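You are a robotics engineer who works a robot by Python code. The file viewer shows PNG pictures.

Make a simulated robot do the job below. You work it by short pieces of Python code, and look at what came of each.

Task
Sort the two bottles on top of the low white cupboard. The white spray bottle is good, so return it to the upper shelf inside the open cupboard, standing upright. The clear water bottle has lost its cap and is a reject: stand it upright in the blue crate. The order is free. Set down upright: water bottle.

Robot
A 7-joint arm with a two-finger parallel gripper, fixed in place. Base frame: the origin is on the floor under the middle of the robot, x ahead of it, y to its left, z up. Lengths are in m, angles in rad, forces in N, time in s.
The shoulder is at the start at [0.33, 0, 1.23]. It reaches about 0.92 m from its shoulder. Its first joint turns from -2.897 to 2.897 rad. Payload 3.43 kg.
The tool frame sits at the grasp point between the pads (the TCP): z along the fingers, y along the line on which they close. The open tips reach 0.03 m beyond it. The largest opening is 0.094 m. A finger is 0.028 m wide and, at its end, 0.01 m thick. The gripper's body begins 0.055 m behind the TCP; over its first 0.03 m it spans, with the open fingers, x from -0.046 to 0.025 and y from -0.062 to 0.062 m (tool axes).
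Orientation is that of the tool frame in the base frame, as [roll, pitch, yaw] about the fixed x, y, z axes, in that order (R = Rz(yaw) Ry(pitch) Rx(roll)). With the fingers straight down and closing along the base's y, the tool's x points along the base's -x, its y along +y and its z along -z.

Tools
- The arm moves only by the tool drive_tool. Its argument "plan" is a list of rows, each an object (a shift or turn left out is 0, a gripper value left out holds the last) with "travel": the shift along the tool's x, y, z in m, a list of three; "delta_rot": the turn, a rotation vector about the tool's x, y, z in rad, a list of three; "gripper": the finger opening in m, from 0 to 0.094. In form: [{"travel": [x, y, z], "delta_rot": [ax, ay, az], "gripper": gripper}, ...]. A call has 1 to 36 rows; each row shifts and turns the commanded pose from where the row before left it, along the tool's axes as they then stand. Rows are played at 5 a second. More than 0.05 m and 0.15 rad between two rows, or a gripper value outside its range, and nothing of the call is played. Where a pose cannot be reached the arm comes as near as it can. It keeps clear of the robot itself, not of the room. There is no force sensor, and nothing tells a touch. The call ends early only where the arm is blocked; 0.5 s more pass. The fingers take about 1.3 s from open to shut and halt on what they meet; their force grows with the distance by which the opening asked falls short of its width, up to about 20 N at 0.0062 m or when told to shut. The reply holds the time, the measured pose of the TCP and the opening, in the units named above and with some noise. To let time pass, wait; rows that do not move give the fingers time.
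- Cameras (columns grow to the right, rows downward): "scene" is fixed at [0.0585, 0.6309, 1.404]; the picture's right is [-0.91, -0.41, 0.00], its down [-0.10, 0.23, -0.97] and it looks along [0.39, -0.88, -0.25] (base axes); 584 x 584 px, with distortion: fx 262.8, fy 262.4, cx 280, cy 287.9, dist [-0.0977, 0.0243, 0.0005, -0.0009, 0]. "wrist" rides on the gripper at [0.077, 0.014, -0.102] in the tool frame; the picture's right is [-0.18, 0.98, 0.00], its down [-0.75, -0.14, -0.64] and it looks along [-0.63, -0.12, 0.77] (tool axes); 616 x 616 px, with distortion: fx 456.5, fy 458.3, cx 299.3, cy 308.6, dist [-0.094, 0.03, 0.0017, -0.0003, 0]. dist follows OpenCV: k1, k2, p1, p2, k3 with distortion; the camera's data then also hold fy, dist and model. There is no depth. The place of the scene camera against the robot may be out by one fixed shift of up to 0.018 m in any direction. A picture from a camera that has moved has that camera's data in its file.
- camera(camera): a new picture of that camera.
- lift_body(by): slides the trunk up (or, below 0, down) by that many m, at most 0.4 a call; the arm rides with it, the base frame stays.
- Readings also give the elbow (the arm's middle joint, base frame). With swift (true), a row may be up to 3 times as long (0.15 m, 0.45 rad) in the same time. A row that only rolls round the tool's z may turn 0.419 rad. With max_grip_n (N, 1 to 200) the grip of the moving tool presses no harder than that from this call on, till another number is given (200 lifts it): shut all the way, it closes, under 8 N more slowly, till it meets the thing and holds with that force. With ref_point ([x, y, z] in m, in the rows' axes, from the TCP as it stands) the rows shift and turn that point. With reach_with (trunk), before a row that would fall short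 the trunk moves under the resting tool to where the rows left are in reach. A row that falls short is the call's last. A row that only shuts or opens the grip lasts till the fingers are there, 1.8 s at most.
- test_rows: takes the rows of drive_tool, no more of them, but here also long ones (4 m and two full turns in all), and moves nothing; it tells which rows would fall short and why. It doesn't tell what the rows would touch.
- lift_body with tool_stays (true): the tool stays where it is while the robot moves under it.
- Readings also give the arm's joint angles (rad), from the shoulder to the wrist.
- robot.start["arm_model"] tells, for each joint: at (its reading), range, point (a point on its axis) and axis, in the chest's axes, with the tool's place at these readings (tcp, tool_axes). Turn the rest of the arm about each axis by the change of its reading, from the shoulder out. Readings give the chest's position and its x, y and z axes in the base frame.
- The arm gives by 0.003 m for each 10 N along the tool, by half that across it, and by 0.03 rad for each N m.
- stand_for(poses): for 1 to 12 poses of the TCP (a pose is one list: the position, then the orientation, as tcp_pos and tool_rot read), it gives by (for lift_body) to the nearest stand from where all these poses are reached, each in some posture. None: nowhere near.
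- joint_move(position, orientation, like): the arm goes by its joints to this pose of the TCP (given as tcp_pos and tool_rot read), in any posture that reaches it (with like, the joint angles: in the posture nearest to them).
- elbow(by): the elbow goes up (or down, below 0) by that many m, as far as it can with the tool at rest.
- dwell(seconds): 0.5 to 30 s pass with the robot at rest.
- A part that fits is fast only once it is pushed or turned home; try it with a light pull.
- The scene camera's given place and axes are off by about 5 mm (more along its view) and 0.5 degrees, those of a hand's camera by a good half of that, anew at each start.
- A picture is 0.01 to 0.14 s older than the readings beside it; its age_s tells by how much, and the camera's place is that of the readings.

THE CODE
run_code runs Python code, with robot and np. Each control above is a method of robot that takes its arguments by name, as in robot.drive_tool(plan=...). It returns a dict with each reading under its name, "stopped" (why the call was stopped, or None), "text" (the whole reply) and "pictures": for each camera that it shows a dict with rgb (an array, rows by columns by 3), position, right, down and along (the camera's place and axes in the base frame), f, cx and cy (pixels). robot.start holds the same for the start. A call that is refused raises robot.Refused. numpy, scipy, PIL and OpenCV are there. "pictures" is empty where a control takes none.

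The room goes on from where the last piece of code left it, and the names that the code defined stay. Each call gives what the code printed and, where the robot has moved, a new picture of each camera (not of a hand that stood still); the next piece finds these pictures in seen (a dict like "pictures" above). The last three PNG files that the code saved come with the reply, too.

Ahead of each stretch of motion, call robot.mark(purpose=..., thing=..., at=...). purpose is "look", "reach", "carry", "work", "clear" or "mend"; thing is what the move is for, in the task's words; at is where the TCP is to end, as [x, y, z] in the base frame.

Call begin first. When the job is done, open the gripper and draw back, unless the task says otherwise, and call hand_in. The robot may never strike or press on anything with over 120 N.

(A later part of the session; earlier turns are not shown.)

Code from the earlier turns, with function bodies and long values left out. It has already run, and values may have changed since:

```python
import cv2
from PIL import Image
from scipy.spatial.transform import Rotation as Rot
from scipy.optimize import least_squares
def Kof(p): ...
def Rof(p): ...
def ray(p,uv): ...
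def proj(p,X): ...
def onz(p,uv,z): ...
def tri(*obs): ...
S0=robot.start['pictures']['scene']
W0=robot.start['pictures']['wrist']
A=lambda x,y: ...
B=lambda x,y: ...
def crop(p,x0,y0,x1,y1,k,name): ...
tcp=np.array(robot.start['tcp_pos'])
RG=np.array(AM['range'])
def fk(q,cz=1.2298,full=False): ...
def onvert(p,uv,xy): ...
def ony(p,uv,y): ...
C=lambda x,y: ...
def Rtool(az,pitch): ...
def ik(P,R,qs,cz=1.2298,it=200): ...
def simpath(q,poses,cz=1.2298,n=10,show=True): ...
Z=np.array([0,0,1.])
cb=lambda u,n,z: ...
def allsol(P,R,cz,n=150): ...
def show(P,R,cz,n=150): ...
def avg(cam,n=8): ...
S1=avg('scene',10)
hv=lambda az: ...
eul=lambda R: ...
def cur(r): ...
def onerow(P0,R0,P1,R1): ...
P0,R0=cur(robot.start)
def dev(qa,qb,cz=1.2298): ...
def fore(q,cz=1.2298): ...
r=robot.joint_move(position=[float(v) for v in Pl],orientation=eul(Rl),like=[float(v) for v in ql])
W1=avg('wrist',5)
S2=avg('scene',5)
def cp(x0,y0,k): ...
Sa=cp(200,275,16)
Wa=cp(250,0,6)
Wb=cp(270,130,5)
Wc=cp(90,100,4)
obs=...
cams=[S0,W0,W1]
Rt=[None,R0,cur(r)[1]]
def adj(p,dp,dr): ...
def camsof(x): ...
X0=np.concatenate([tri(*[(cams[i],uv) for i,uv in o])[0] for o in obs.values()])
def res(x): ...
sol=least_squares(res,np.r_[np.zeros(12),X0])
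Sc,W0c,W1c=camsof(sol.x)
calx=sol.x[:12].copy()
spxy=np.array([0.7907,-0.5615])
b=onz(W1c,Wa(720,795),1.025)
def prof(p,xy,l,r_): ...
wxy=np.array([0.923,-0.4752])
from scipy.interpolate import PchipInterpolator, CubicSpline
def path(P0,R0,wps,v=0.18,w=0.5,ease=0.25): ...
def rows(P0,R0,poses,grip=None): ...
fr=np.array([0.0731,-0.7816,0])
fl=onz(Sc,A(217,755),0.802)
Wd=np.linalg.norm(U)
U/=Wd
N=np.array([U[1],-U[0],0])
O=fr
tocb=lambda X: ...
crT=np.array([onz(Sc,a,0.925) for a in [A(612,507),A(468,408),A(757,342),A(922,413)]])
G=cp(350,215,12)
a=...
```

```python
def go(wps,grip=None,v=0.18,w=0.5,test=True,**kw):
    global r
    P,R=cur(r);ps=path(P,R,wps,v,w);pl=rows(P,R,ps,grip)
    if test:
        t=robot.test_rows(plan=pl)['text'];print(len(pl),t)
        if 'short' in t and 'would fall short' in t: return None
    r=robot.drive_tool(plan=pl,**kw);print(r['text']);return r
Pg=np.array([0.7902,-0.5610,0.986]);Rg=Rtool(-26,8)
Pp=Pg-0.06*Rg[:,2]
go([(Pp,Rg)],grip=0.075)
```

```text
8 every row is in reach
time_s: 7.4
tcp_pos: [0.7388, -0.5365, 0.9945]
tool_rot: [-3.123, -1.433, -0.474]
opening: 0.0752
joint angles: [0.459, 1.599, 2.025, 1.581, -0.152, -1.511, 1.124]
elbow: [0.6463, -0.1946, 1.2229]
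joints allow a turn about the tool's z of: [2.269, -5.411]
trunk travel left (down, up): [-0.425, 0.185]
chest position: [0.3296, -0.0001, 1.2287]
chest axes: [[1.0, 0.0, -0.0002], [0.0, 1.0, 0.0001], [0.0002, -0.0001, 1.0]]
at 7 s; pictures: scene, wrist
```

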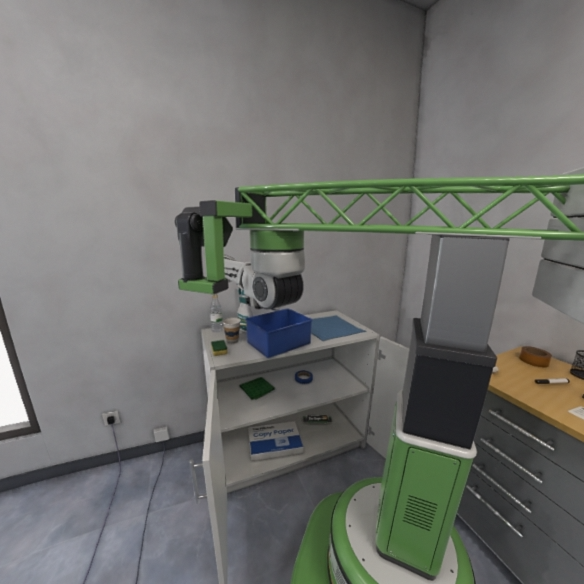

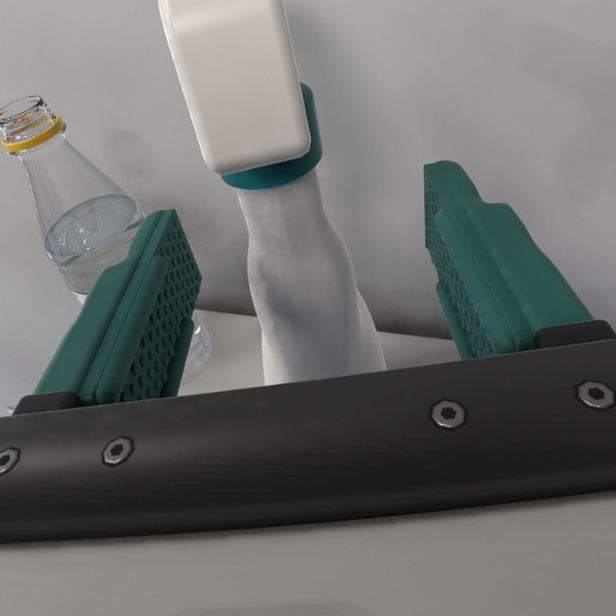

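```python
def wcal(p,rr): 
    R=cur(rr)[1];return adj(p,R@calx[6:9],R@calx[9:12])
W2=avg('wrist',4);r2=r;W2c=wcal(W2,r)
def circ(c,rad,n=60): 
    t=np.linspace(0,2*np.pi,n);return np.array(c)+rad*np.c_[np.cos(t),np.sin(t),0*t]
def overlay(p,curves,box,k,name):
    x0,y0,x1,y1=box;im=cv2.resize(p['rgb'][y0:y1,x0:x1],None,fx=k,fy=k,interpolation=cv2.INTER_CUBIC).copy()
    for c in curves:
        uv=(proj(p,c)-[x0,y0]+.5)*k-.5;cv2.polylines(im,[np.int32(np.round(uv))],False,(255,0,0),1,cv2.LINE_AA)
    Image.fromarray(im).save(name)
cs=[circ([0.7902,-0.561,1.0012],0.0175),circ([0.7902,-0.561,1.0214],0.0175),circ([0.7902,-0.561,0.975],0.015)]
cw=[circ([0.923,-0.4752,1.001],0.0167),circ([0.923,-0.4752,1.014],0.0128),circ([0.923,-0.4752,0.9413],0.029),circ([0.923,-0.4752,0.81],0.032)]
overlay(W2c,cs,(190,50,390,300),5,'a.png');overlay(W2c,cw,(0,70,230,400),4,'b.png')
```

```text
at 7 s; pictures: a.png, b.png
```

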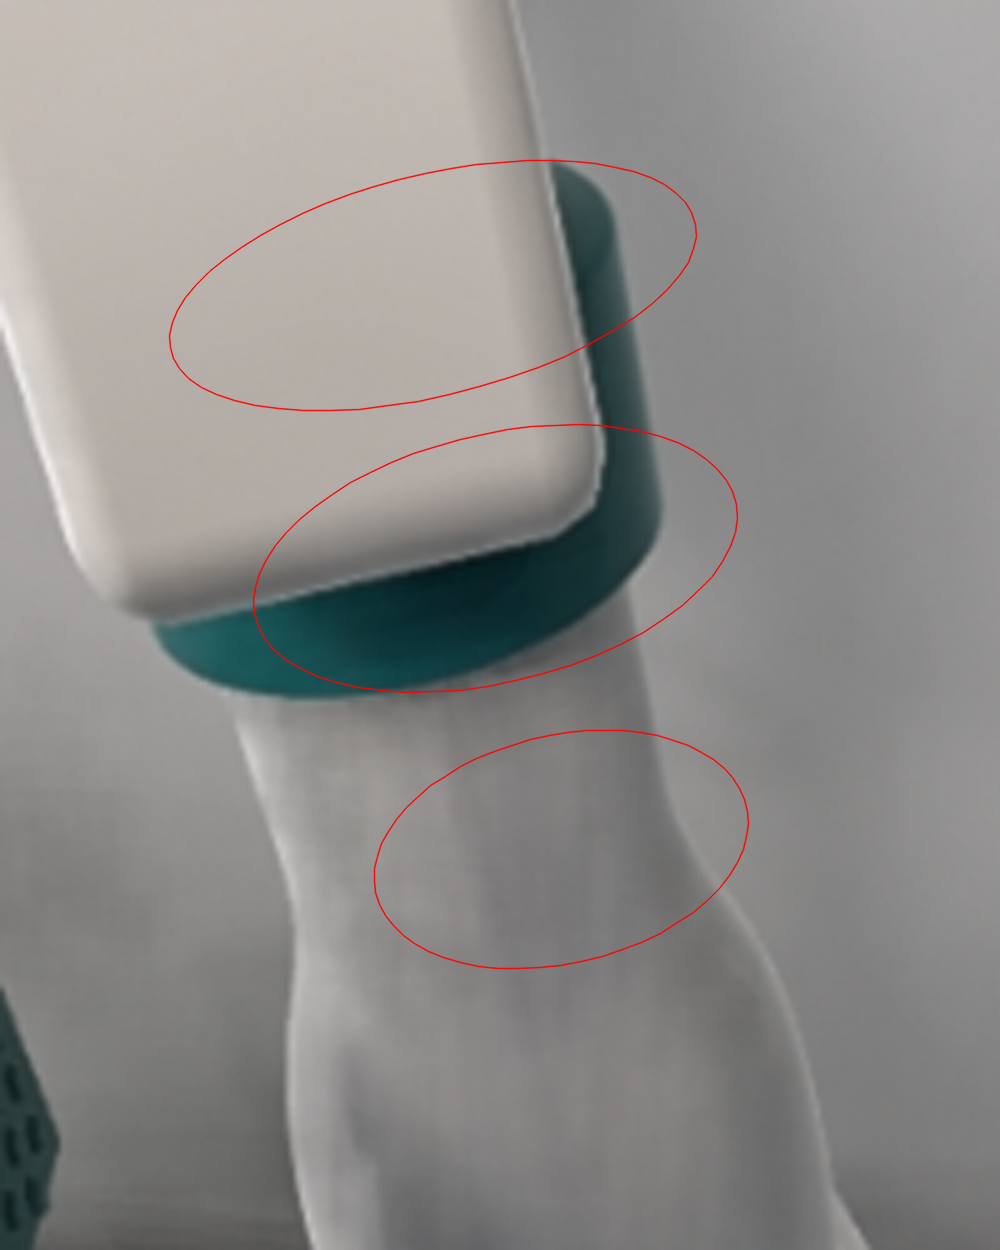

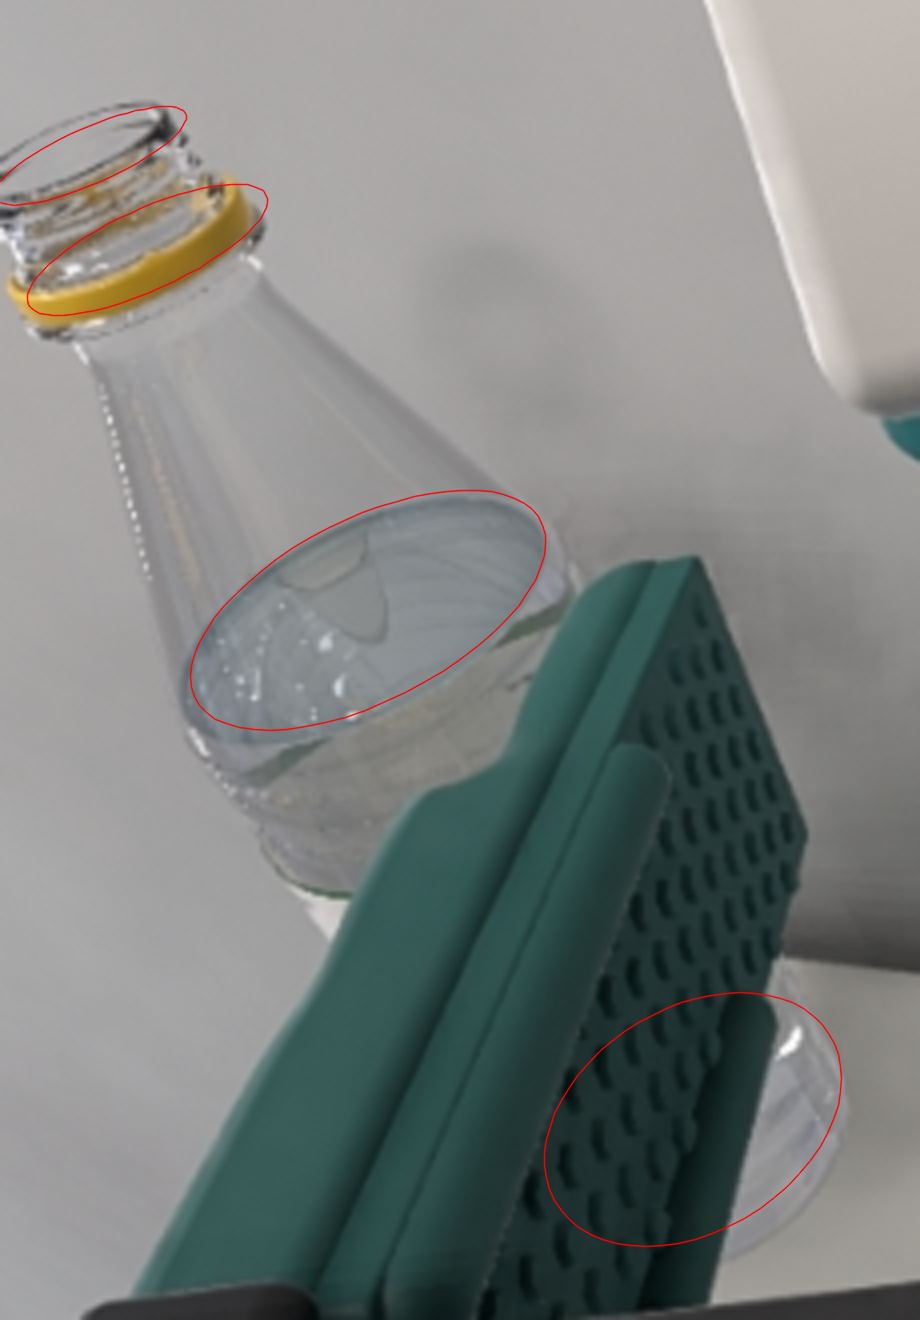

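```python
Da=cp(190,50,5);Db=cp(0,70,4)
def fitcirc(views,x0):
    def f(x):
        e=[]
        for p,pts in views:
            for uv in pts:
                o,d=ray(p,uv);X=o+d*(x[2]-o[2])/d[2];e.append(np.linalg.norm(X[:2]-x[:2])-x[3])
        return e
    s=least_squares(f,x0);return s.x,np.abs(s.fun).max()
v1=[Wa(*a) for a in [(338,900),(375,929),(450,940),(520,930),(590,903),(635,870),(646,845)]]
v2=[Da(*a) for a in [(155,630),(200,677),(300,698),(400,690),(500,660),(600,606),(650,555),(662,520)]]
print(fitcirc([(W1c,v1),(W2c,v2)],[0.79,-0.56,1.0,0.017]))
print(tri((W1c,Wa(490,858)),(W2c,Da(405,562))))
print('head back corners',tri((W1c,Wa(495,880)),(W2c,Da(150,620))),tri((W1c,Wa(718,795)),(W2c,Da(585,515))))
print('ring',tri((W1c,Wc(192,182)),(W2c,Db(130,245))),'water',tri((W1c,Wc(316,428)),(W2c,Db(366,620))))
P,R=cur(r)
tips=[P+R@np.array([sx*0.014,sy*0.0376,0.03]) for sx in(1,-1) for sy in(-1,1)]
print(proj(W2c,tips),proj(W2,tips))
crop(W2,130,140,480,330,4,'a.png')
```

```text
(array([ 0.7773, -0.5508,  1.0119,  0.0167]), np.float64(0.0008614508212615411))
(array([ 0.7764, -0.5502,  1.0114]), [0.0004, 0.0004])
head back corners (array([ 0.7485, -0.5285,  1.0299]), [0.0003, 0.0003]) (array([ 0.7383, -0.5469,  1.0322]), [0.0007, 0.0007])
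ring (array([ 0.9188, -0.4739,  1.003 ]), [0.0003, 0.0003]) water (array([ 0.9175, -0.4743,  0.9418]), [0.0002, 0.0002])
[[174.2391 212.4095]
 [410.0391 171.5258]
 [201.3768 281.1794]
 [413.1552 248.5479]] [[175.0249 217.3286]
 [409.1916 177.2003]
 [201.8741 285.2377]
 [412.2998 253.1843]]
at 7 s; pictures: a.png
```

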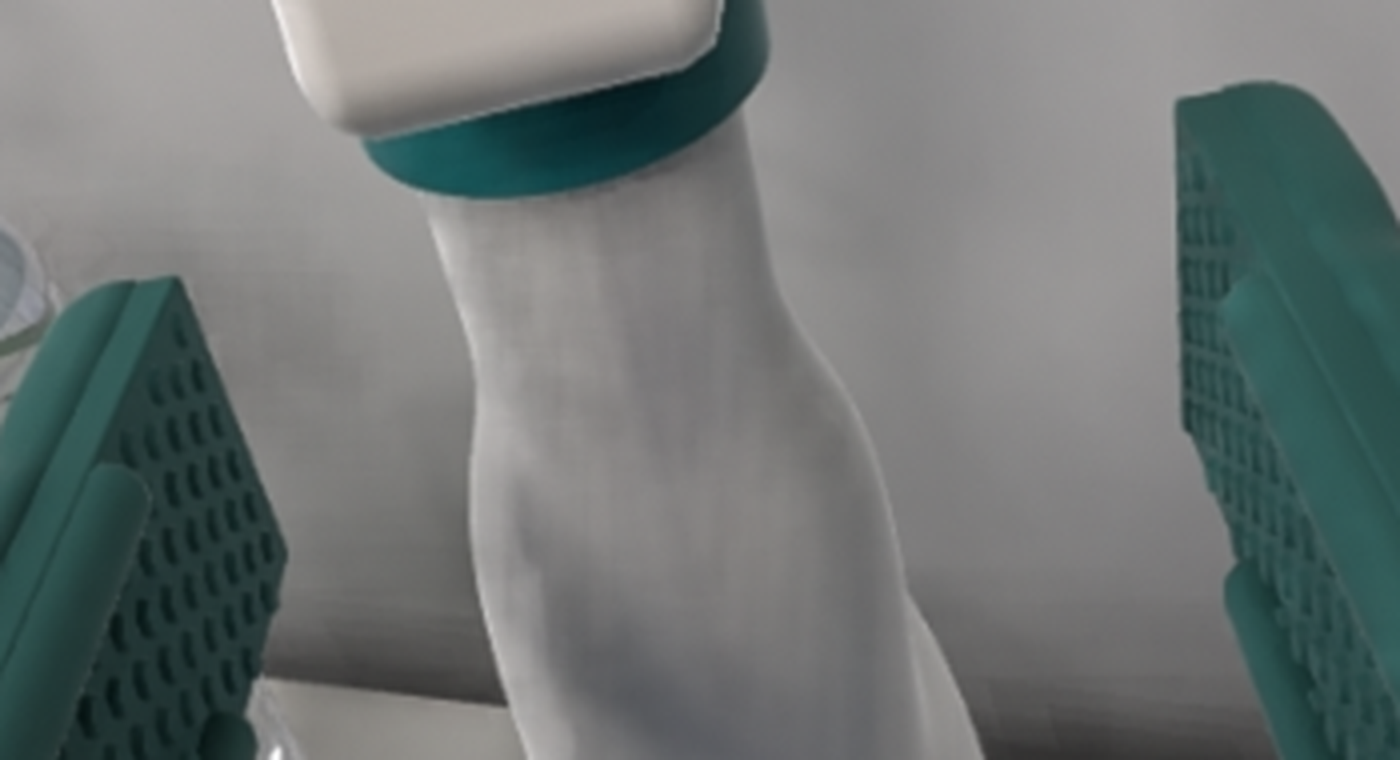

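```python
Fa=cp(130,140,4)
r1={'tcp_pos':[0.6494,-0.432,1.0705],'tool_rot':[3.13,-1.393,-0.651]}
cams=[S0,W0,W1,W2];Rt=[None,R0,cur(r1)[1],cur(r2)[1]];Pt=[None,P0,cur(r1)[0],cur(r2)[0]]
obs['collar bot']=[(0,Sa(708,322)),(2,Wa(490,858)),(3,Da(405,562))]
obs['ring']=[(0,Sa(242,350)),(2,Wc(192,182)),(3,Db(130,245))]
obs['water']=[(2,Wc(316,428)),(3,Db(366,620))]
obs['hb1']=[(2,Wa(495,880)),(3,Da(150,620))];obs['hb2']=[(2,Wa(718,795)),(3,Da(585,515))]
sig={'collar bot':1.2,'nozzle top':2.5}
tipobs=[(3,0.0376,1,-1,Fa(177,277)),(3,0.0376,-1,-1,Fa(287,555)),(3,0.0376,1,1,Fa(1177,102)),(3,0.0376,-1,1,Fa(1184,428)),
 (1,0.047,1,-1,(145,215)),(1,0.047,-1,-1,(176,283)),(1,0.047,1,1,(456.5,160)),(1,0.047,-1,1,(455.5,240))]
NW=len(cams)-1
def camsof(x): return [adj(S0,x[:3],x[3:6])]+[adj(cams[i],Rt[i]@x[6:9],Rt[i]@x[9:12]) for i in range(1,len(cams))]
X0=np.concatenate([tri(*[(cams[i],uv) for i,uv in o])[0] for o in obs.values()])
def res(x):
    cs=camsof(x);e=[x[:3]/0.011,x[3:6]/0.006,x[6:9]/0.002,x[9:12]/0.004,x[12:15]/[0.001,0.003,0.001]];Xs=x[15:].reshape(-1,3)
    for X,(n,o) in zip(Xs,obs.items()):
        for i,uv in o:e.append((proj(cs[i],X)[0]-uv)/(sig.get(n,0.6) if i==0 else 2))
    for i,h,sx,sy,uv in tipobs:
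        e.append((proj(cs[i],Pt[i]+Rt[i]@np.array([sx*(0.014+x[12]),sy*(h+x[13]),0.03+x[14]]))[0]-uv)/2)
    e.append((proj(cs[0],tcp+[0,.052,-.03])[0]-(370.2,288.2))/0.6)
    zs=Xs[[0,1,2,3,4,9],2];e.append((zs-zs.mean())/0.003)
    return np.concatenate(e)
sol=least_squares(res,np.r_[np.zeros(15),X0]);print(sol.cost,sol.x[:15])
Sc,W0c,W1c,W2c=cs_=camsof(sol.x);calx=sol.x[:12].copy()
for (n,o),X in zip(obs.items(),sol.x[15:].reshape(-1,3)):print(n,X,[np.round(proj(cs_[i],X)[0]-uv,1) for i,uv in o])
c,e=fitcirc([(W1c,v1),(W2c,v2)],[0.79,-0.56,1.0,0.017]);print(c,e)
for n,l,r_ in [('neck',Fa(428,205),Fa(745,120)),('neck2',Fa(468,335),Fa(772,270)),('neck low',Fa(477,400),Fa(800,335)),('bulb',Fa(470,520),Fa(875,450))]:print(n,prof(W2c,c[:2],l,r_))
print('top',onvert(W1c,Wa(400,245),c[:2]),'collar top',onvert(W2c,Da(610,215),c[:2]))
```

```text
15.594294791617983 [-0.0113 -0.003  -0.0034 -0.0018 -0.0014 -0.0043 -0.0025 -0.0019  0.0011
  0.0005 -0.0032  0.0013  0.0003  0.0024 -0.0002]
cloth fr [ 0.1482 -0.7918  0.8045] [array([0.3, 0.2]), array([0.1, 0.7])]
cloth fl [ 0.3406 -0.5829  0.8037] [array([ 0.1, -0. ]), array([0.1, 0.2])]
cloth br [ 0.3593 -0.9795  0.8046] [array([-0.4, -0.1]), array([-0.3, -1.1])]
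corner [ 0.075  -0.7822  0.8028] [array([ 0.6, -0.3]), array([0.6, 0.8])]
crate b [ 0.3929 -0.5316  0.8046] [array([0. , 0.2]), array([-0.1,  0.2])]
shelf fr [ 0.1006 -0.7823  0.4268] [array([-0.5, -0.1]), array([-0.3, -1.4])]
collar bot [ 0.7785 -0.5492  1.0093] [array([ 0.4, -0.6]), array([-0.3,  0.9]), array([ 0.1, -0.4])]
nozzle top [ 0.8267 -0.5714  1.0693] [array([0. , 0.2]), array([-0., -0.])]
ring [ 0.9195 -0.4726  1.0018] [array([-0.1, -0.3]), array([ 0.1, -0.5]), array([0. , 0.6])]
wbase [ 0.9202 -0.4734  0.8045] [array([0.2, 0.3]), array([-0.3, -0.4])]
water [ 0.9186 -0.4729  0.9404] [array([0.1, 0.2]), array([-0. , -0.2])]
hb1 [ 0.7499 -0.5272  1.0285] [array([0.1, 0.6]), array([-0. , -0.3])]
hb2 [ 0.7395 -0.5456  1.0305] [array([0.3, 2. ]), array([-0. , -0.8])]
[ 0.7788 -0.5495  1.0106  0.0167] 0.0006500213368435016
neck (array([ 0.7775, -0.5491,  1.003 ]), 0.0266)
neck2 (array([ 0.7775, -0.5489,  0.9889]), 0.0269)
neck low (array([ 0.7772, -0.549 ,  0.9818]), 0.0294)
bulb (array([ 0.7759, -0.549 ,  0.9685]), 0.0386)
top [ 0.7786 -0.5497  1.0715] collar top [ 0.772  -0.5642  1.0281]
at 7 s; pictures: none, as the robot has not moved
```

```python
qa=np.array([0.236,1.84,1.972,2.231,-0.22,-1.648,1.065])
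simpath(qa,[cur(r)],n=20);print(r['joint angles'])
fr=np.array([0.075,-0.7822,0]);fl=onz(Sc,A(217,755),0.804);U=fl-fr;U[2]=0;U/=np.linalg.norm(U);N=np.array([U[1],-U[0],0]);O=fr
crT=np.array([onz(Sc,a,0.927) for a in [A(612,507),A(468,408),A(757,342),A(922,413)]])
def boxd(X,c,ax,h):
    d=np.abs((X-c)@np.array(ax).T)-h;return np.linalg.norm(np.maximum(d,0),axis=-1)+np.minimum(d.max(-1),0)
e1=(crT[0]-crT[3]+crT[1]-crT[2]);e1/=np.linalg.norm(e1);e2=np.array([e1[1],-e1[0],0]);cc=crT.mean(0);print(cc,e1,[( (x-cc)@e1,(x-cc)@e2) for x in crT])
dd=cb(0.976,-0.457,0)-cb(0.9,-0.02,0);dd/=np.linalg.norm(dd)
BX={'top':(cb(.45,.22,.794),[U,N,Z],[.45,.22,.01]),'shelf':(cb(.45,.23,.418),[U,N,Z],[.45,.21,.009]),'sideL':(cb(.89,.22,.4),[U,N,Z],[.01,.22,.4]),'sideR':(cb(.01,.22,.4),[U,N,Z],[.01,.22,.4]),
'crate':(cc-0.062*Z,[e1,e2,Z],[.135,.10,.062]),'doorL':(cb(.938,-.24,.42),[dd,np.cross(Z,dd),Z],[.225,.015,.385]),'doorR':(cb(-.025,-.24,.42),[U,N,Z],[.05,.225,.385]),'cup':(np.array([.768,-.40,.857]),[U,N,Z],[.042,.042,.055]),
'wall':(cb(.45,.96,1),[U,N,Z],[2,.5,2])}
def armpts(q,cz):
    T,p,a=fk(q,cz,True);w5=p[4]+a[4]*((p[5]-p[4])@a[4]);L=lambda a,b,n=8:np.linspace(a,b,n);tl=lambda v:T[:3,:3]@np.array(v)+T[:3,3]
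    return {'upper':(L(p[1],p[3]),0.06),'elbow':(L(p[3]-.03*a[3],p[3]+.03*a[3],3),0.06),'fore':(np.r_[L(p[3],p[4]),L(p[4],w5)],0.045),'wrist':(np.r_[L(w5,p[5],3),L(p[5],tl([0,0,-.11]),4)],0.045),
     'hand':(np.array([tl([x,y,z_]) for x in(-.046,.025) for y in(-.062,0,.062) for z_ in(-.055,-.1)]),0),'cam':(np.array([tl([.103,.014,-.116]),tl([.084,.014,-.139]),tl([.085,.014,-.095])]),0.002)},T
def clear(q,cz,extra=None):
    ap,T=armpts(q,cz)
    if extra is not None:ap['load']=(extra@T[:3,:3].T+T[:3,3],0)
    return sorted([(round(float(boxd(X,*b).min()-rad),3),n,bn) for n,(X,rad) in ap.items() for bn,b in BX.items()])
def sim(q,poses,cz,extra=None,every=3):
    for i,(P,R) in enumerate(poses):
        c=cz[i] if hasattr(cz,'__len__') else cz
        q,e=ik(P,R,q,c)
        if i%every==0 or i==len(poses)-1:print(i,np.round(tocb(P),2),np.round(q,2),'e%.2f'%e,np.round(fore(q,c)[0],2),clear(q,c,extra)[:2])
    return q
Pg=np.array([0.7783,-0.5493,0.9935]);Rg=Rtool(-24,8)
load=(np.array([Pg+a*hv(-21)+b*hv(69)+[0,0,z_] for a in(-.055,.055) for b in(-.03,.03) for z_ in(-.1895,-.1)]+[Pg+a*hv(-21)+[0,0,.078] for a in(-.03,.06)])-Pg)@Rg
qg,_=ik(Pg,Rg,r['joint angles'])
wps=[(Pg+0.10*Z,Rg),(Pg+[-.05,-.01,.165],Rtool(-30,8)),(cb(.38,.12,1.16),Rtool(-55,8)),(cb(.22,-.09,1.04),Rtool(-75,8)),(cb(.22,-.10,.85),Rtool(-75,8))]
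ps=path(Pg,Rg,wps,v=0.22);print(len(ps));q=sim(qg,ps,1.229,load)
ps2=path(*ps[-1],[(cb(.22,-.10,.64),Rtool(-75,8))]);q=sim(q,ps2,np.array([1.229+p[0][2]-.85 for p in ps2]),load)
ps3=path(*ps2[-1],[(cb(.28,.11,.635),Rtool(-70,8))]);q=sim(q,ps3,1.019,load)
```

```text
[ 0.739 -0.536  0.994] q [ 0.46  1.6   2.03  1.58 -0.15 -1.51  1.12] err 0.000 elbow [ 0.65 -0.19  1.22] wrist [ 0.56 -0.45  1.02]
[0.459, 1.599, 2.025, 1.581, -0.152, -1.511, 1.124]
[ 0.5448 -0.4845  0.927 ] [0.5058 0.8626 0.    ] [(np.float64(0.13502707527717106), np.float64(-0.10160255834999875)), (np.float64(0.12492627555161014), np.float64(0.10160255834999883)), (np.float64(-0.12963181432982815), np.float64(0.09552412066531513)), (np.float64(-0.13032153649895295), np.float64(-0.09552412066531502))]
26
0 [0.66 0.34 1.  ] [ 0.46  1.59  2.01  1.44 -0.17 -1.42  1.16] e0.00 [ 0.65 -0.2   1.22] [(0.007, 'load', 'top'), (0.047, 'hand', 'crate')]
3 [0.66 0.34 1.09] [ 0.41  1.75  1.92  1.53 -0.3  -1.42  1.25] e0.00 [ 0.65 -0.18  1.28] [(0.052, 'load', 'cup'), (0.058, 'load', 'wall')]
6 [0.59 0.29 1.16] [ 0.41  1.88  1.83  1.73 -0.39 -1.45  1.29] e0.00 [ 0.64 -0.18  1.33] [(0.045, 'load', 'crate'), (0.109, 'load', 'wall')]
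9 [0.48 0.21 1.16] [ 0.55  1.9   1.8   1.9  -0.39 -1.55  1.26] e0.00 [ 0.61 -0.22  1.34] [(0.043, 'load', 'crate'), (0.166, 'load', 'top')]
12 [0.38 0.12 1.16] [ 0.75  1.89  1.77  1.98 -0.4  -1.66  1.26] e0.00 [ 0.57 -0.27  1.34] [(0.043, 'load', 'crate'), (0.166, 'load', 'top')]
15 [0.29 0.01 1.13] [ 1.01  1.82  1.79  2.02 -0.35 -1.77  1.23] e0.00 [ 0.49 -0.33  1.31] [(0.088, 'load', 'crate'), (0.137, 'load', 'top')]
18 [ 0.22 -0.08  1.06] [ 1.26  1.67  1.88  1.95 -0.22 -1.83  1.19] e0.00 [ 0.41 -0.36  1.26] [(0.07, 'load', 'top'), (0.162, 'load', 'doorR')]
21 [ 0.22 -0.1   0.96] [ 1.34  1.5   2.02  1.83 -0.08 -1.83  1.09] e0.00 [ 0.38 -0.37  1.19] [(0.037, 'load', 'top'), (0.143, 'load', 'doorR')]
24 [ 0.22 -0.1   0.86] [ 1.41  1.31  2.12  1.62  0.05 -1.77  1.  ] e0.00 [ 0.35 -0.35  1.11] [(0.046, 'load', 'top'), (0.122, 'hand', 'top')]
25 [ 0.22 -0.1   0.85] [ 1.42  1.29  2.13  1.6   0.06 -1.76  1.  ] e0.00 [ 0.35 -0.35  1.11] [(0.051, 'load', 'top'), (0.121, 'hand', 'top')]
0 [ 0.22 -0.1   0.85] [ 1.42  1.29  2.13  1.6   0.06 -1.76  1.  ] e0.00 [ 0.35 -0.35  1.1 ] [(0.054, 'load', 'top'), (0.121, 'hand', 'top')]
3 [ 0.22 -0.1   0.78] [ 1.42  1.29  2.13  1.6   0.06 -1.76  1.  ] e0.00 [ 0.35 -0.35  1.04] [(0.07, 'load', 'top'), (0.092, 'elbow', 'crate')]
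6 [ 0.22 -0.1   0.68] [ 1.42  1.29  2.13  1.6   0.06 -1.76  1.  ] e0.00 [ 0.35 -0.35  0.94] [(0.053, 'load', 'top'), (0.065, 'elbow', 'crate')]
9 [ 0.22 -0.1   0.64] [ 1.42  1.29  2.13  1.6   0.06 -1.76  1.  ] e0.00 [ 0.35 -0.35  0.9 ] [(0.061, 'elbow', 'top'), (0.062, 'load', 'shelf')]
0 [ 0.22 -0.1   0.64] [ 1.41  1.3   2.13  1.6   0.06 -1.75  0.99] e0.00 [ 0.36 -0.35  0.9 ] [(0.058, 'load', 'shelf'), (0.06, 'elbow', 'top')]
3 [ 0.24 -0.03  0.64] [ 1.3   1.33  2.17  1.57  0.07 -1.65  0.97] e0.00 [ 0.4  -0.35  0.91] [(0.022, 'load', 'shelf'), (0.029, 'elbow', 'crate')]
6 [0.27 0.07 0.64] [ 1.17  1.36  2.21  1.48  0.09 -1.47  0.93] e0.00 [ 0.44 -0.34  0.92] [(-0.005, 'elbow', 'crate'), (0.002, 'upper', 'crate')]
9 [0.28 0.11 0.64] [ 1.13  1.37  2.22  1.41  0.1  -1.38  0.91] e0.00 [ 0.45 -0.34  0.92] [(-0.014, 'elbow', 'crate'), (-0.008, 'upper', 'crate')]
at 7 s; pictures: none, as the robot has not moved
```

```python
def simq(q,poses,cz,extra=None,skip=('load',)):
    worst=(9,);em=0;lim=9
    for i,(P,R) in enumerate(poses):
        c=cz[i] if hasattr(cz,'__len__') else cz
        q,e=ik(P,R,q,c,30);em=max(em,e);lim=min(lim,np.minimum(q-RG[:,0],RG[:,1]-q).min())
        cl=[x for x in clear(q,c,extra) if x[1] not in skip and not(x[1]=='cam')][0]
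        if cl<worst:worst=cl
    return q,worst,em,lim
out=[]
for u0,az0 in [(.22,-75),(.30,-70),(.36,-65)]:
    wps=[(Pg+0.10*Z,Rg),(Pg+[-.05,-.01,.165],Rtool(-30,8)),(cb(u0+.14,.10,1.16),Rtool(-55,8)),(cb(u0,-.11,1.06),Rtool(az0,8)),(cb(u0,-.11,.85),Rtool(az0,8))]
    ps=path(Pg,Rg,wps,v=0.25);qA,w1,e1_,l1=simq(qg,ps,1.229)
    for cz in (1.08,1.12,1.16):
        zt=.85-(1.229-cz)
        for u1,az1 in [(u0,az0),(u0+.08,az0),(u0+.08,az0+15),(u0+.16,az0)]:
            p2=path(cb(u0,-.11,zt),Rtool(az0,8),[(cb(u0,-.10,.65),Rtool(az0,8)),(cb(u1,.10,.63),Rtool(az1,8)),(cb(u1,.10,.616),Rtool(az1,8))],v=0.25)
            q,w2,e2_,l2=simq(qA,p2,cz)
            print(u0,az0,cz,round(u1,2),az1,'|',w1,'%.3f %.2f'%(e1_,l1),'|',w2,'%.3f %.2f'%(e2_,l2),'q4 %.2f'%q[3])
```

```text
0.22 -75 1.08 0.22 -75 | (0.048, 'hand', 'crate') 0.000 0.13 | (0.031, 'fore', 'top') 0.000 0.24 q4 0.94
0.22 -75 1.08 0.3 -75 | (0.048, 'hand', 'crate') 0.000 0.13 | (-0.002, 'elbow', 'crate') 0.000 0.22 q4 1.27
0.22 -75 1.08 0.3 -60 | (0.048, 'hand', 'crate') 0.000 0.13 | (0.025, 'fore', 'top') 0.000 0.24 q4 1.12
0.22 -75 1.08 0.38 -75 | (0.048, 'hand', 'crate') 0.000 0.13 | (-0.03, 'elbow', 'crate') 0.000 0.08 q4 1.49
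0.22 -75 1.12 0.22 -75 | (0.048, 'hand', 'crate') 0.000 0.13 | (0.047, 'fore', 'top') 0.000 0.24 q4 0.68
0.22 -75 1.12 0.3 -75 | (0.048, 'hand', 'crate') 0.000 0.13 | (0.021, 'elbow', 'crate') 0.000 0.21 q4 1.10
0.22 -75 1.12 0.3 -60 | (0.048, 'hand', 'crate') 0.000 0.13 | (0.039, 'fore', 'top') 0.000 0.24 q4 0.93
0.22 -75 1.12 0.38 -75 | (0.048, 'hand', 'crate') 0.000 0.13 | (-0.01, 'elbow', 'crate') 0.000 0.06 q4 1.34
0.22 -75 1.16 0.22 -75 | (0.048, 'hand', 'crate') 0.000 0.13 | (0.072, 'fore', 'top') 0.009 0.24 q4 0.33
0.22 -75 1.16 0.3 -75 | (0.048, 'hand', 'crate') 0.000 0.13 | (0.04, 'fore', 'top') 0.000 0.23 q4 0.87
0.22 -75 1.16 0.3 -60 | (0.048, 'hand', 'crate') 0.000 0.13 | (0.057, 'fore', 'top') 0.000 0.24 q4 0.62
0.22 -75 1.16 0.38 -75 | (0.048, 'hand', 'crate') 0.000 0.13 | (0.013, 'elbow', 'crate') 0.000 0.06 q4 1.16
0.3 -70 1.08 0.3 -70 | (0.048, 'hand', 'crate') 0.016 0.00 | (0.025, 'elbow', 'crate') 0.000 0.06 q4 1.19
0.3 -70 1.08 0.38 -70 | (0.048, 'hand', 'crate') 0.016 0.00 | (-0.009, 'elbow', 'crate') 0.000 0.00 q4 1.44
0.3 -70 1.08 0.38 -55 | (0.048, 'hand', 'crate') 0.016 0.00 | (0.005, 'elbow', 'crate') 0.000 0.06 q4 1.30
0.3 -70 1.08 0.46 -70 | (0.048, 'hand', 'crate') 0.016 0.00 | (-0.028, 'fore', 'crate') 0.001 0.00 q4 1.64
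0.3 -70 1.12 0.3 -70 | (0.048, 'hand', 'crate') 0.016 0.00 | (0.039, 'fore', 'top') 0.000 0.06 q4 1.01
0.3 -70 1.12 0.38 -70 | (0.048, 'hand', 'crate') 0.016 0.00 | (0.008, 'elbow', 'crate') 0.000 0.00 q4 1.28
0.3 -70 1.12 0.38 -55 | (0.048, 'hand', 'crate') 0.016 0.00 | (0.026, 'elbow', 'crate') 0.000 0.06 q4 1.13
0.3 -70 1.12 0.46 -70 | (0.048, 'hand', 'crate') 0.016 0.00 | (-0.017, 'fore', 'crate') 0.001 0.00 q4 1.50
0.3 -70 1.16 0.3 -70 | (0.048, 'hand', 'crate') 0.016 0.00 | (0.052, 'fore', 'top') 0.000 0.06 q4 0.75
0.3 -70 1.16 0.38 -70 | (0.048, 'hand', 'crate') 0.016 0.00 | (0.03, 'elbow', 'crate') 0.000 0.00 q4 1.09
0.3 -70 1.16 0.38 -55 | (0.048, 'hand', 'crate') 0.016 0.00 | (0.045, 'fore', 'top') 0.000 0.06 q4 0.92
0.3 -70 1.16 0.46 -70 | (0.048, 'hand', 'crate') 0.016 0.00 | (-0.0, 'fore', 'crate') 0.001 0.00 q4 1.33
0.36 -65 1.08 0.36 -65 | (0.048, 'hand', 'crate') 0.018 0.00 | (0.013, 'elbow', 'crate') 0.000 0.00 q4 1.33
0.36 -65 1.08 0.44 -65 | (0.048, 'hand', 'crate') 0.018 0.00 | (-0.029, 'elbow', 'crate') 0.001 0.00 q4 1.55
0.36 -65 1.08 0.44 -50 | (0.048, 'hand', 'crate') 0.018 0.00 | (-0.002, 'elbow', 'crate') 0.000 0.00 q4 1.39
0.36 -65 1.08 0.52 -65 | (0.048, 'hand', 'crate') 0.018 0.00 | (-0.025, 'fore', 'crate') 0.003 0.00 q4 1.73
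0.36 -65 1.12 0.36 -65 | (0.048, 'hand', 'crate') 0.018 0.00 | (0.03, 'elbow', 'crate') 0.000 0.00 q4 1.16
0.36 -65 1.12 0.44 -65 | (0.048, 'hand', 'crate') 0.018 0.00 | (-0.012, 'elbow', 'crate') 0.001 0.00 q4 1.41
0.36 -65 1.12 0.44 -50 | (0.048, 'hand', 'crate') 0.018 0.00 | (0.015, 'elbow', 'crate') 0.000 0.00 q4 1.24
0.36 -65 1.12 0.52 -65 | (0.048, 'hand', 'crate') 0.018 0.00 | (-0.015, 'fore', 'crate') 0.004 0.00 q4 1.59
0.36 -65 1.16 0.36 -65 | (0.048, 'hand', 'crate') 0.018 0.00 | (0.046, 'fore', 'top') 0.000 0.00 q4 0.95
0.36 -65 1.16 0.44 -65 | (0.048, 'hand', 'crate') 0.018 0.00 | (0.009, 'elbow', 'crate') 0.001 0.00 q4 1.23
0.36 -65 1.16 0.44 -50 | (0.048, 'hand', 'crate') 0.018 0.00 | (0.037, 'elbow', 'crate') 0.000 0.00 q4 1.05
0.36 -65 1.16 0.52 -65 | (0.048, 'hand', 'crate') 0.018 0.00 | (-0.006, 'fore', 'crate') 0.004 0.00 q4 1.43
at 7 s; pictures: none, as the robot has not moved
```

```python
robot.mark(purpose='reach',thing='white spray bottle',at=[float(v) for v in Pg])
P,R=cur(r);ps=path(P,R,[(Pg,Rg)],v=0.10);pl=rows(P,R,ps)+[{'gripper':0.0}]
r=robot.drive_tool(plan=pl);print(r['text'])
```

```text
time_s: 9.7
tcp_pos: [0.7776, -0.5492, 0.9944]
tool_rot: [-3.125, -1.432, -0.437]
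opening: 0.0342
joint angles: [0.469, 1.578, 2.014, 1.433, -0.155, -1.417, 1.148]
elbow: [0.645, -0.1972, 1.2173]
joints allow a turn about the tool's z of: [2.269, -5.411]
trunk travel left (down, up): [-0.425, 0.185]
chest position: [0.3306, -0.0005, 1.2308]
chest axes: [[1.0, 0.0001, -0.0001], [-0.0001, 1.0, 0.0], [0.0001, 0.0, 1.0]]
at 10 s; pictures: scene, wrist
```

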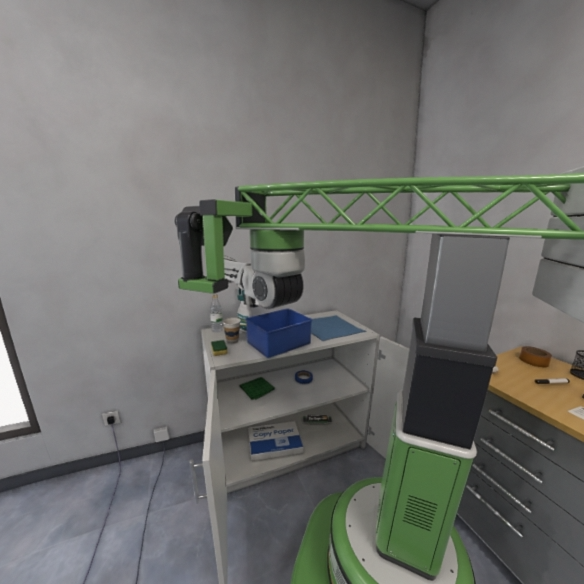

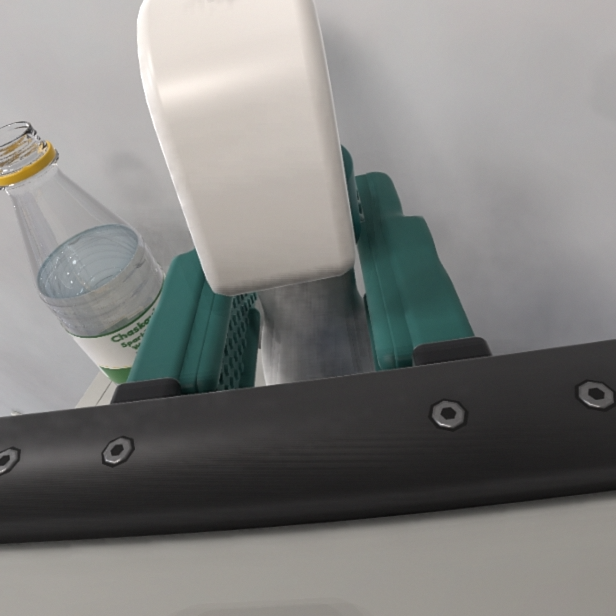

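```python
W3=avg('wrist',4);r3=r;W3c=wcal(W3,r);S3=avg('scene',5)
cs=[circ([0.7783,-0.5493,1.0103],0.0167),circ([0.7783,-0.5493,0.986],0.0135)]
overlay(W3c,cs,(150,120,480,400),4,'a.png')
im=np.concatenate([cv2.resize(s['rgb'][275:345,215:275],None,fx=12,fy=12,interpolation=cv2.INTER_CUBIC) for s in (S1,S3)],1);Image.fromarray(im).save('b.png')
Xs=sol.x[15:].reshape(-1,3);print(proj(W3c,Xs[-2:]))
P,R=cur(r2)
for uv in [Fa(105,465),Fa(150,490),Fa(215,715)]:
    o,d=ray(W2c,uv);o=R.T@(o-P);d=R.T@d
    print([np.round(o+d*(y-o[1])/d[1],4) for y in(-0.04,-0.0376)])
```

```text
[[223.9624 286.9517]
 [344.8373 267.741 ]]
[array([ 0.0117, -0.04  ,  0.0076]), array([ 0.0145, -0.0376,  0.0028])]
[array([ 0.006 , -0.04  ,  0.0127]), array([ 0.0091, -0.0376,  0.0076])]
[array([-0.0117, -0.04  ,  0.007 ]), array([-0.0078, -0.0376,  0.0022])]
at 10 s; pictures: a.png, b.png
```

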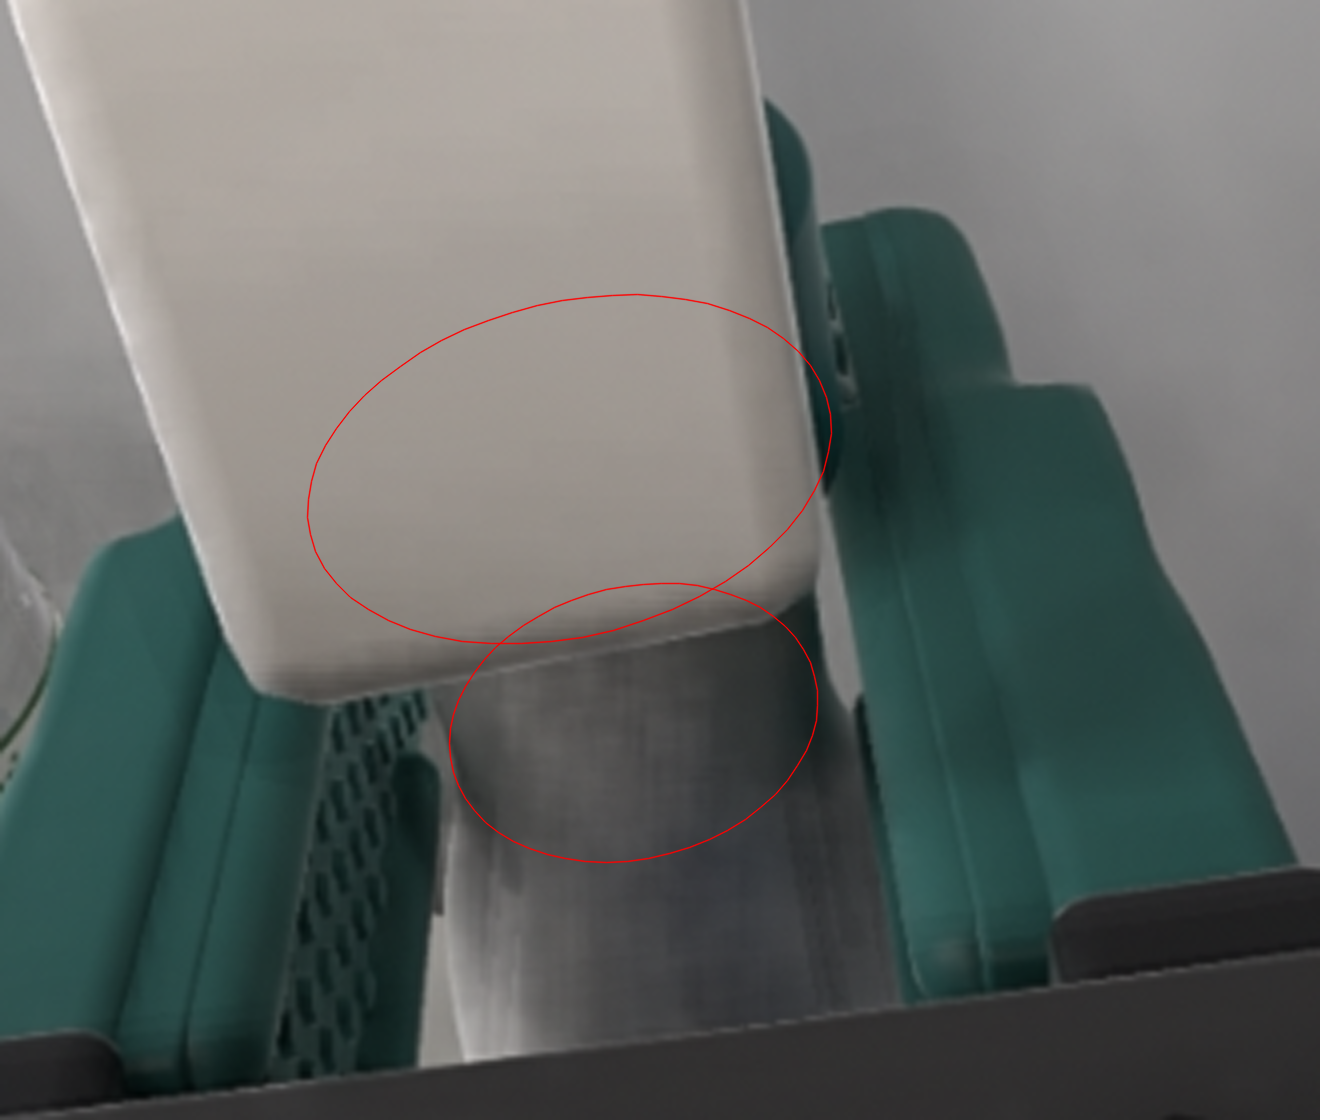

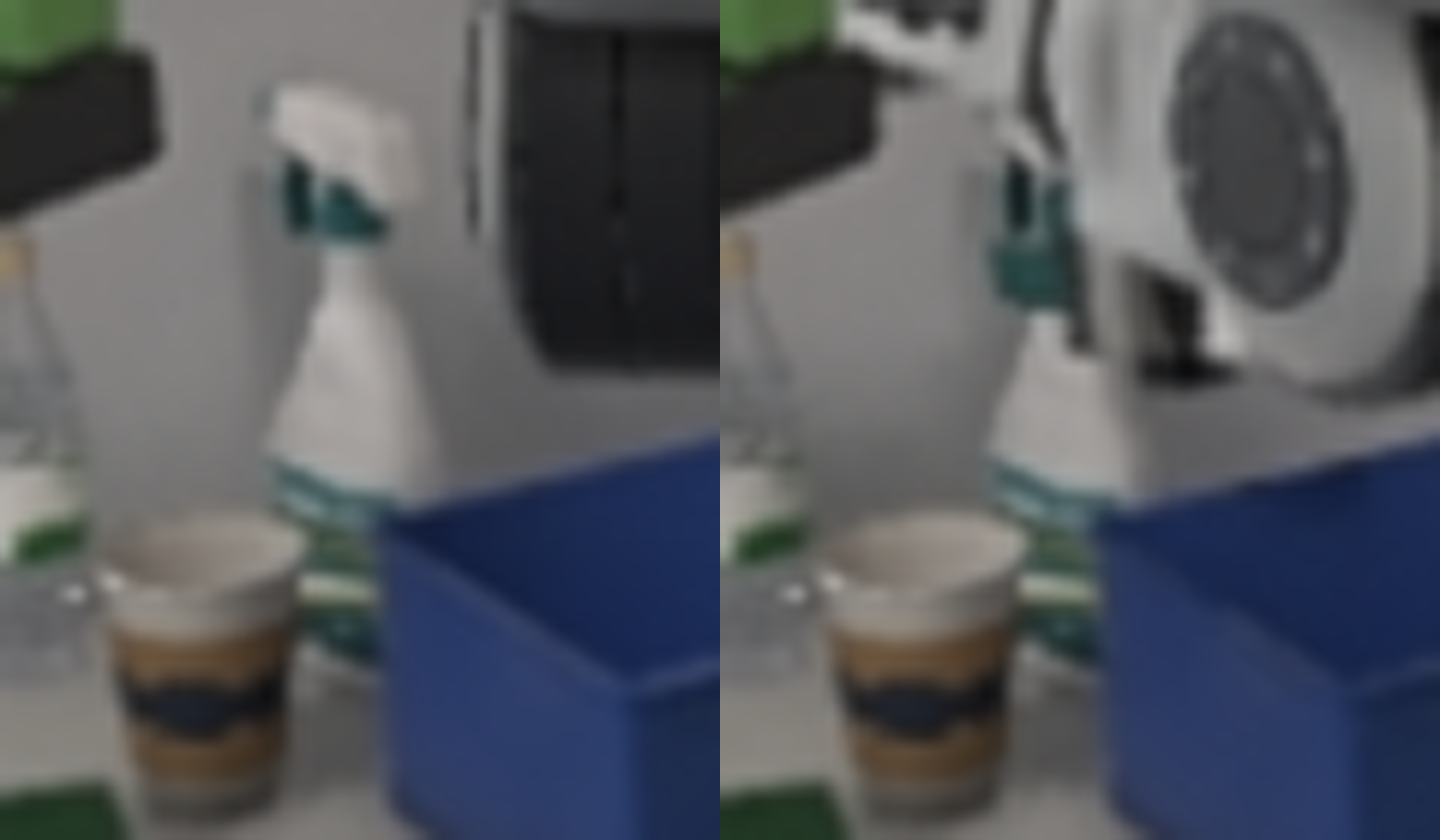

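```python
Pgr,Rgr=cur(r)
Pplace=cb(.28,.11,.617)
robot.mark(purpose='carry',thing='white spray bottle',at=[float(v) for v in Pplace])
go([(Pg+[-.002,0,.07],Rg),(Pg+[-.025,-.003,.165],Rtool(-27,8))],v=0.18)
```

```text
9 every row is in reach
time_s: 12.4
tcp_pos: [0.755, -0.5519, 1.1566]
tool_rot: [3.132, -1.437, -0.455]
opening: 0.0341
joint angles: [0.384, 1.866, 1.852, 1.618, -0.391, -1.421, 1.302]
elbow: [0.6449, -0.1682, 1.3296]
joints allow a turn about the tool's z of: [1.222, -6.283]
trunk travel left (down, up): [-0.425, 0.185]
chest position: [0.331, -0.0008, 1.23]
chest axes: [[1.0, 0.0, -0.0004], [0.0, 1.0, 0.0002], [0.0004, -0.0002, 1.0]]
at 12 s; pictures: scene, wrist
```

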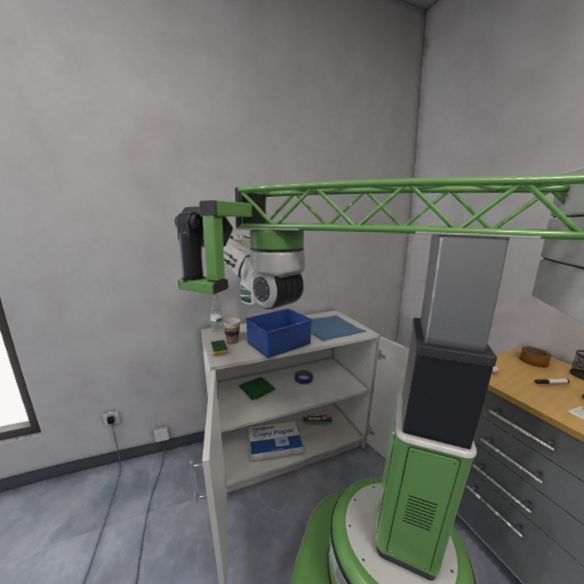

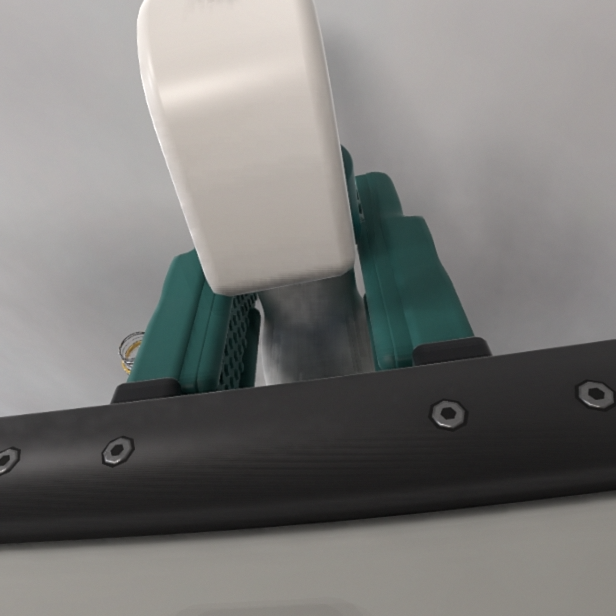

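```python
P,R=cur(r);qn=np.array(r['joint angles'])
wpsA=[(cb(.40,.14,1.16),Rtool(-53,8)),(cb(.24,-.08,1.08),Rtool(-73,8)),(cb(.22,-.115,.92),Rtool(-73,8)),(cb(.23,-.115,.735),Rtool(-68,8))]
ps=path(P,R,wpsA,v=0.2);print(len(ps));qA=sim(qn,ps,1.23,load,2)
print(robot.test_rows(plan=rows(P,R,ps))['text'])
ps3=path(cb(.23,-.115,.645),Rtool(-68,8),[(cb(.28,.08,.64),Rtool(-57,8)),(cb(.285,.11,.617),Rtool(-56,8))]);q=sim(qA,ps3,1.14,load,1)
```

```text
27
0 [0.64 0.32 1.16] [ 0.39  1.87  1.85  1.63 -0.39 -1.43  1.3 ] e0.00 [ 0.65 -0.17  1.33] [(0.067, 'load', 'crate'), (0.075, 'load', 'wall')]
2 [0.59 0.3  1.16] [ 0.42  1.88  1.84  1.7  -0.39 -1.46  1.29] e0.00 [ 0.64 -0.18  1.33] [(0.047, 'load', 'crate'), (0.101, 'load', 'wall')]
4 [0.53 0.25 1.16] [ 0.5   1.89  1.82  1.81 -0.39 -1.51  1.27] e0.00 [ 0.62 -0.2   1.34] [(0.043, 'load', 'crate'), (0.149, 'load', 'wall')]
6 [0.47 0.2  1.16] [ 0.58  1.89  1.8   1.89 -0.39 -1.57  1.26] e0.00 [ 0.61 -0.23  1.34] [(0.043, 'load', 'crate'), (0.166, 'load', 'top')]
8 [0.41 0.15 1.16] [ 0.69  1.89  1.78  1.96 -0.39 -1.62  1.26] e0.00 [ 0.58 -0.25  1.34] [(0.043, 'load', 'crate'), (0.166, 'load', 'top')]
10 [0.35 0.09 1.15] [ 0.81  1.87  1.77  2.01 -0.39 -1.69  1.25] e0.00 [ 0.55 -0.28  1.33] [(0.044, 'load', 'crate'), (0.161, 'load', 'top')]
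12 [0.3  0.01 1.14] [ 0.98  1.83  1.79  2.05 -0.35 -1.77  1.23] e0.00 [ 0.5  -0.32  1.32] [(0.078, 'load', 'crate'), (0.142, 'load', 'top')]
14 [ 0.26 -0.05  1.11] [ 1.14  1.76  1.82  2.04 -0.3  -1.83  1.21] e0.00 [ 0.45 -0.35  1.29] [(0.112, 'load', 'top'), (0.133, 'load', 'crate')]
16 [ 0.24 -0.09  1.07] [ 1.25  1.68  1.88  1.99 -0.24 -1.88  1.18] e0.00 [ 0.41 -0.36  1.26] [(0.078, 'load', 'top'), (0.171, 'load', 'crate')]
18 [ 0.22 -0.11  0.99] [ 1.35  1.54  1.98  1.87 -0.14 -1.9   1.11] e0.00 [ 0.38 -0.37  1.2 ] [(0.045, 'load', 'top'), (0.147, 'load', 'doorR')]
20 [ 0.22 -0.12  0.9 ] [ 1.42  1.38  2.07  1.71 -0.03 -1.86  1.04] e0.00 [ 0.35 -0.36  1.14] [(0.053, 'load', 'top'), (0.145, 'load', 'doorR')]
22 [ 0.22 -0.12  0.83] [ 1.48  1.22  2.12  1.5   0.05 -1.81  0.97] e0.00 [ 0.33 -0.34  1.09] [(0.08, 'load', 'top'), (0.142, 'elbow', 'crate')]
24 [ 0.23 -0.12  0.76] [ 1.55  1.08  2.11  1.26  0.1  -1.73  0.92] e0.00 [ 0.3  -0.32  1.04] [(0.068, 'load', 'top'), (0.137, 'hand', 'top')]
26 [ 0.23 -0.12  0.74] [ 1.58  1.02  2.09  1.16  0.12 -1.7   0.9 ] e0.00 [ 0.29 -0.31  1.02] [(0.06, 'load', 'top'), (0.138, 'hand', 'top')]
every row is in reach
0 [ 0.23 -0.11  0.64] [ 1.58  1.02  2.09  1.16  0.12 -1.69  0.89] e0.00 [ 0.3  -0.31  0.93] [(0.074, 'load', 'shelf'), (0.081, 'load', 'top')]
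1 [ 0.24 -0.1   0.64] [ 1.55  1.03  2.1   1.15  0.12 -1.68  0.89] e0.00 [ 0.3  -0.31  0.93] [(0.061, 'load', 'shelf'), (0.072, 'load', 'top')]
2 [ 0.24 -0.07  0.64] [ 1.52  1.03  2.1   1.14  0.11 -1.66  0.89] e0.00 [ 0.31 -0.31  0.93] [(0.042, 'load', 'shelf'), (0.063, 'load', 'top')]
3 [ 0.25 -0.04  0.64] [ 1.48  1.04  2.11  1.11  0.11 -1.62  0.88] e0.00 [ 0.33 -0.31  0.94] [(0.028, 'load', 'shelf'), (0.061, 'load', 'top')]
4 [ 0.26 -0.01  0.64] [ 1.44  1.05  2.11  1.07  0.11 -1.58  0.88] e0.00 [ 0.34 -0.31  0.94] [(0.027, 'load', 'shelf'), (0.062, 'load', 'top')]
5 [0.27 0.02 0.64] [ 1.41  1.05  2.1   1.01  0.11 -1.52  0.88] e0.00 [ 0.35 -0.31  0.94] [(0.027, 'load', 'shelf'), (0.063, 'load', 'top')]
6 [0.27 0.05 0.64] [ 1.4   1.04  2.09  0.94  0.11 -1.46  0.88] e0.00 [ 0.35 -0.31  0.94] [(0.025, 'load', 'shelf'), (0.052, 'cam', 'top')]
7 [0.28 0.08 0.64] [ 1.39  1.04  2.08  0.87  0.12 -1.4   0.87] e0.00 [ 0.35 -0.31  0.94] [(0.024, 'load', 'shelf'), (0.032, 'cam', 'top')]
8 [0.28 0.1  0.63] [ 1.42  1.01  2.05  0.74  0.13 -1.32  0.86] e0.00 [ 0.34 -0.31  0.93] [(0.014, 'load', 'shelf'), (0.034, 'cam', 'top')]
9 [0.28 0.11 0.62] [ 1.47  0.97  2.01  0.6   0.16 -1.24  0.85] e0.00 [ 0.33 -0.3   0.92] [(0.004, 'load', 'shelf'), (0.044, 'cam', 'top')]
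10 [0.28 0.11 0.62] [ 1.49  0.95  1.99  0.55  0.16 -1.21  0.84] e0.00 [ 0.32 -0.3   0.91] [(0.001, 'load', 'shelf'), (0.047, 'cam', 'top')]
at 12 s; pictures: scene, wrist
```

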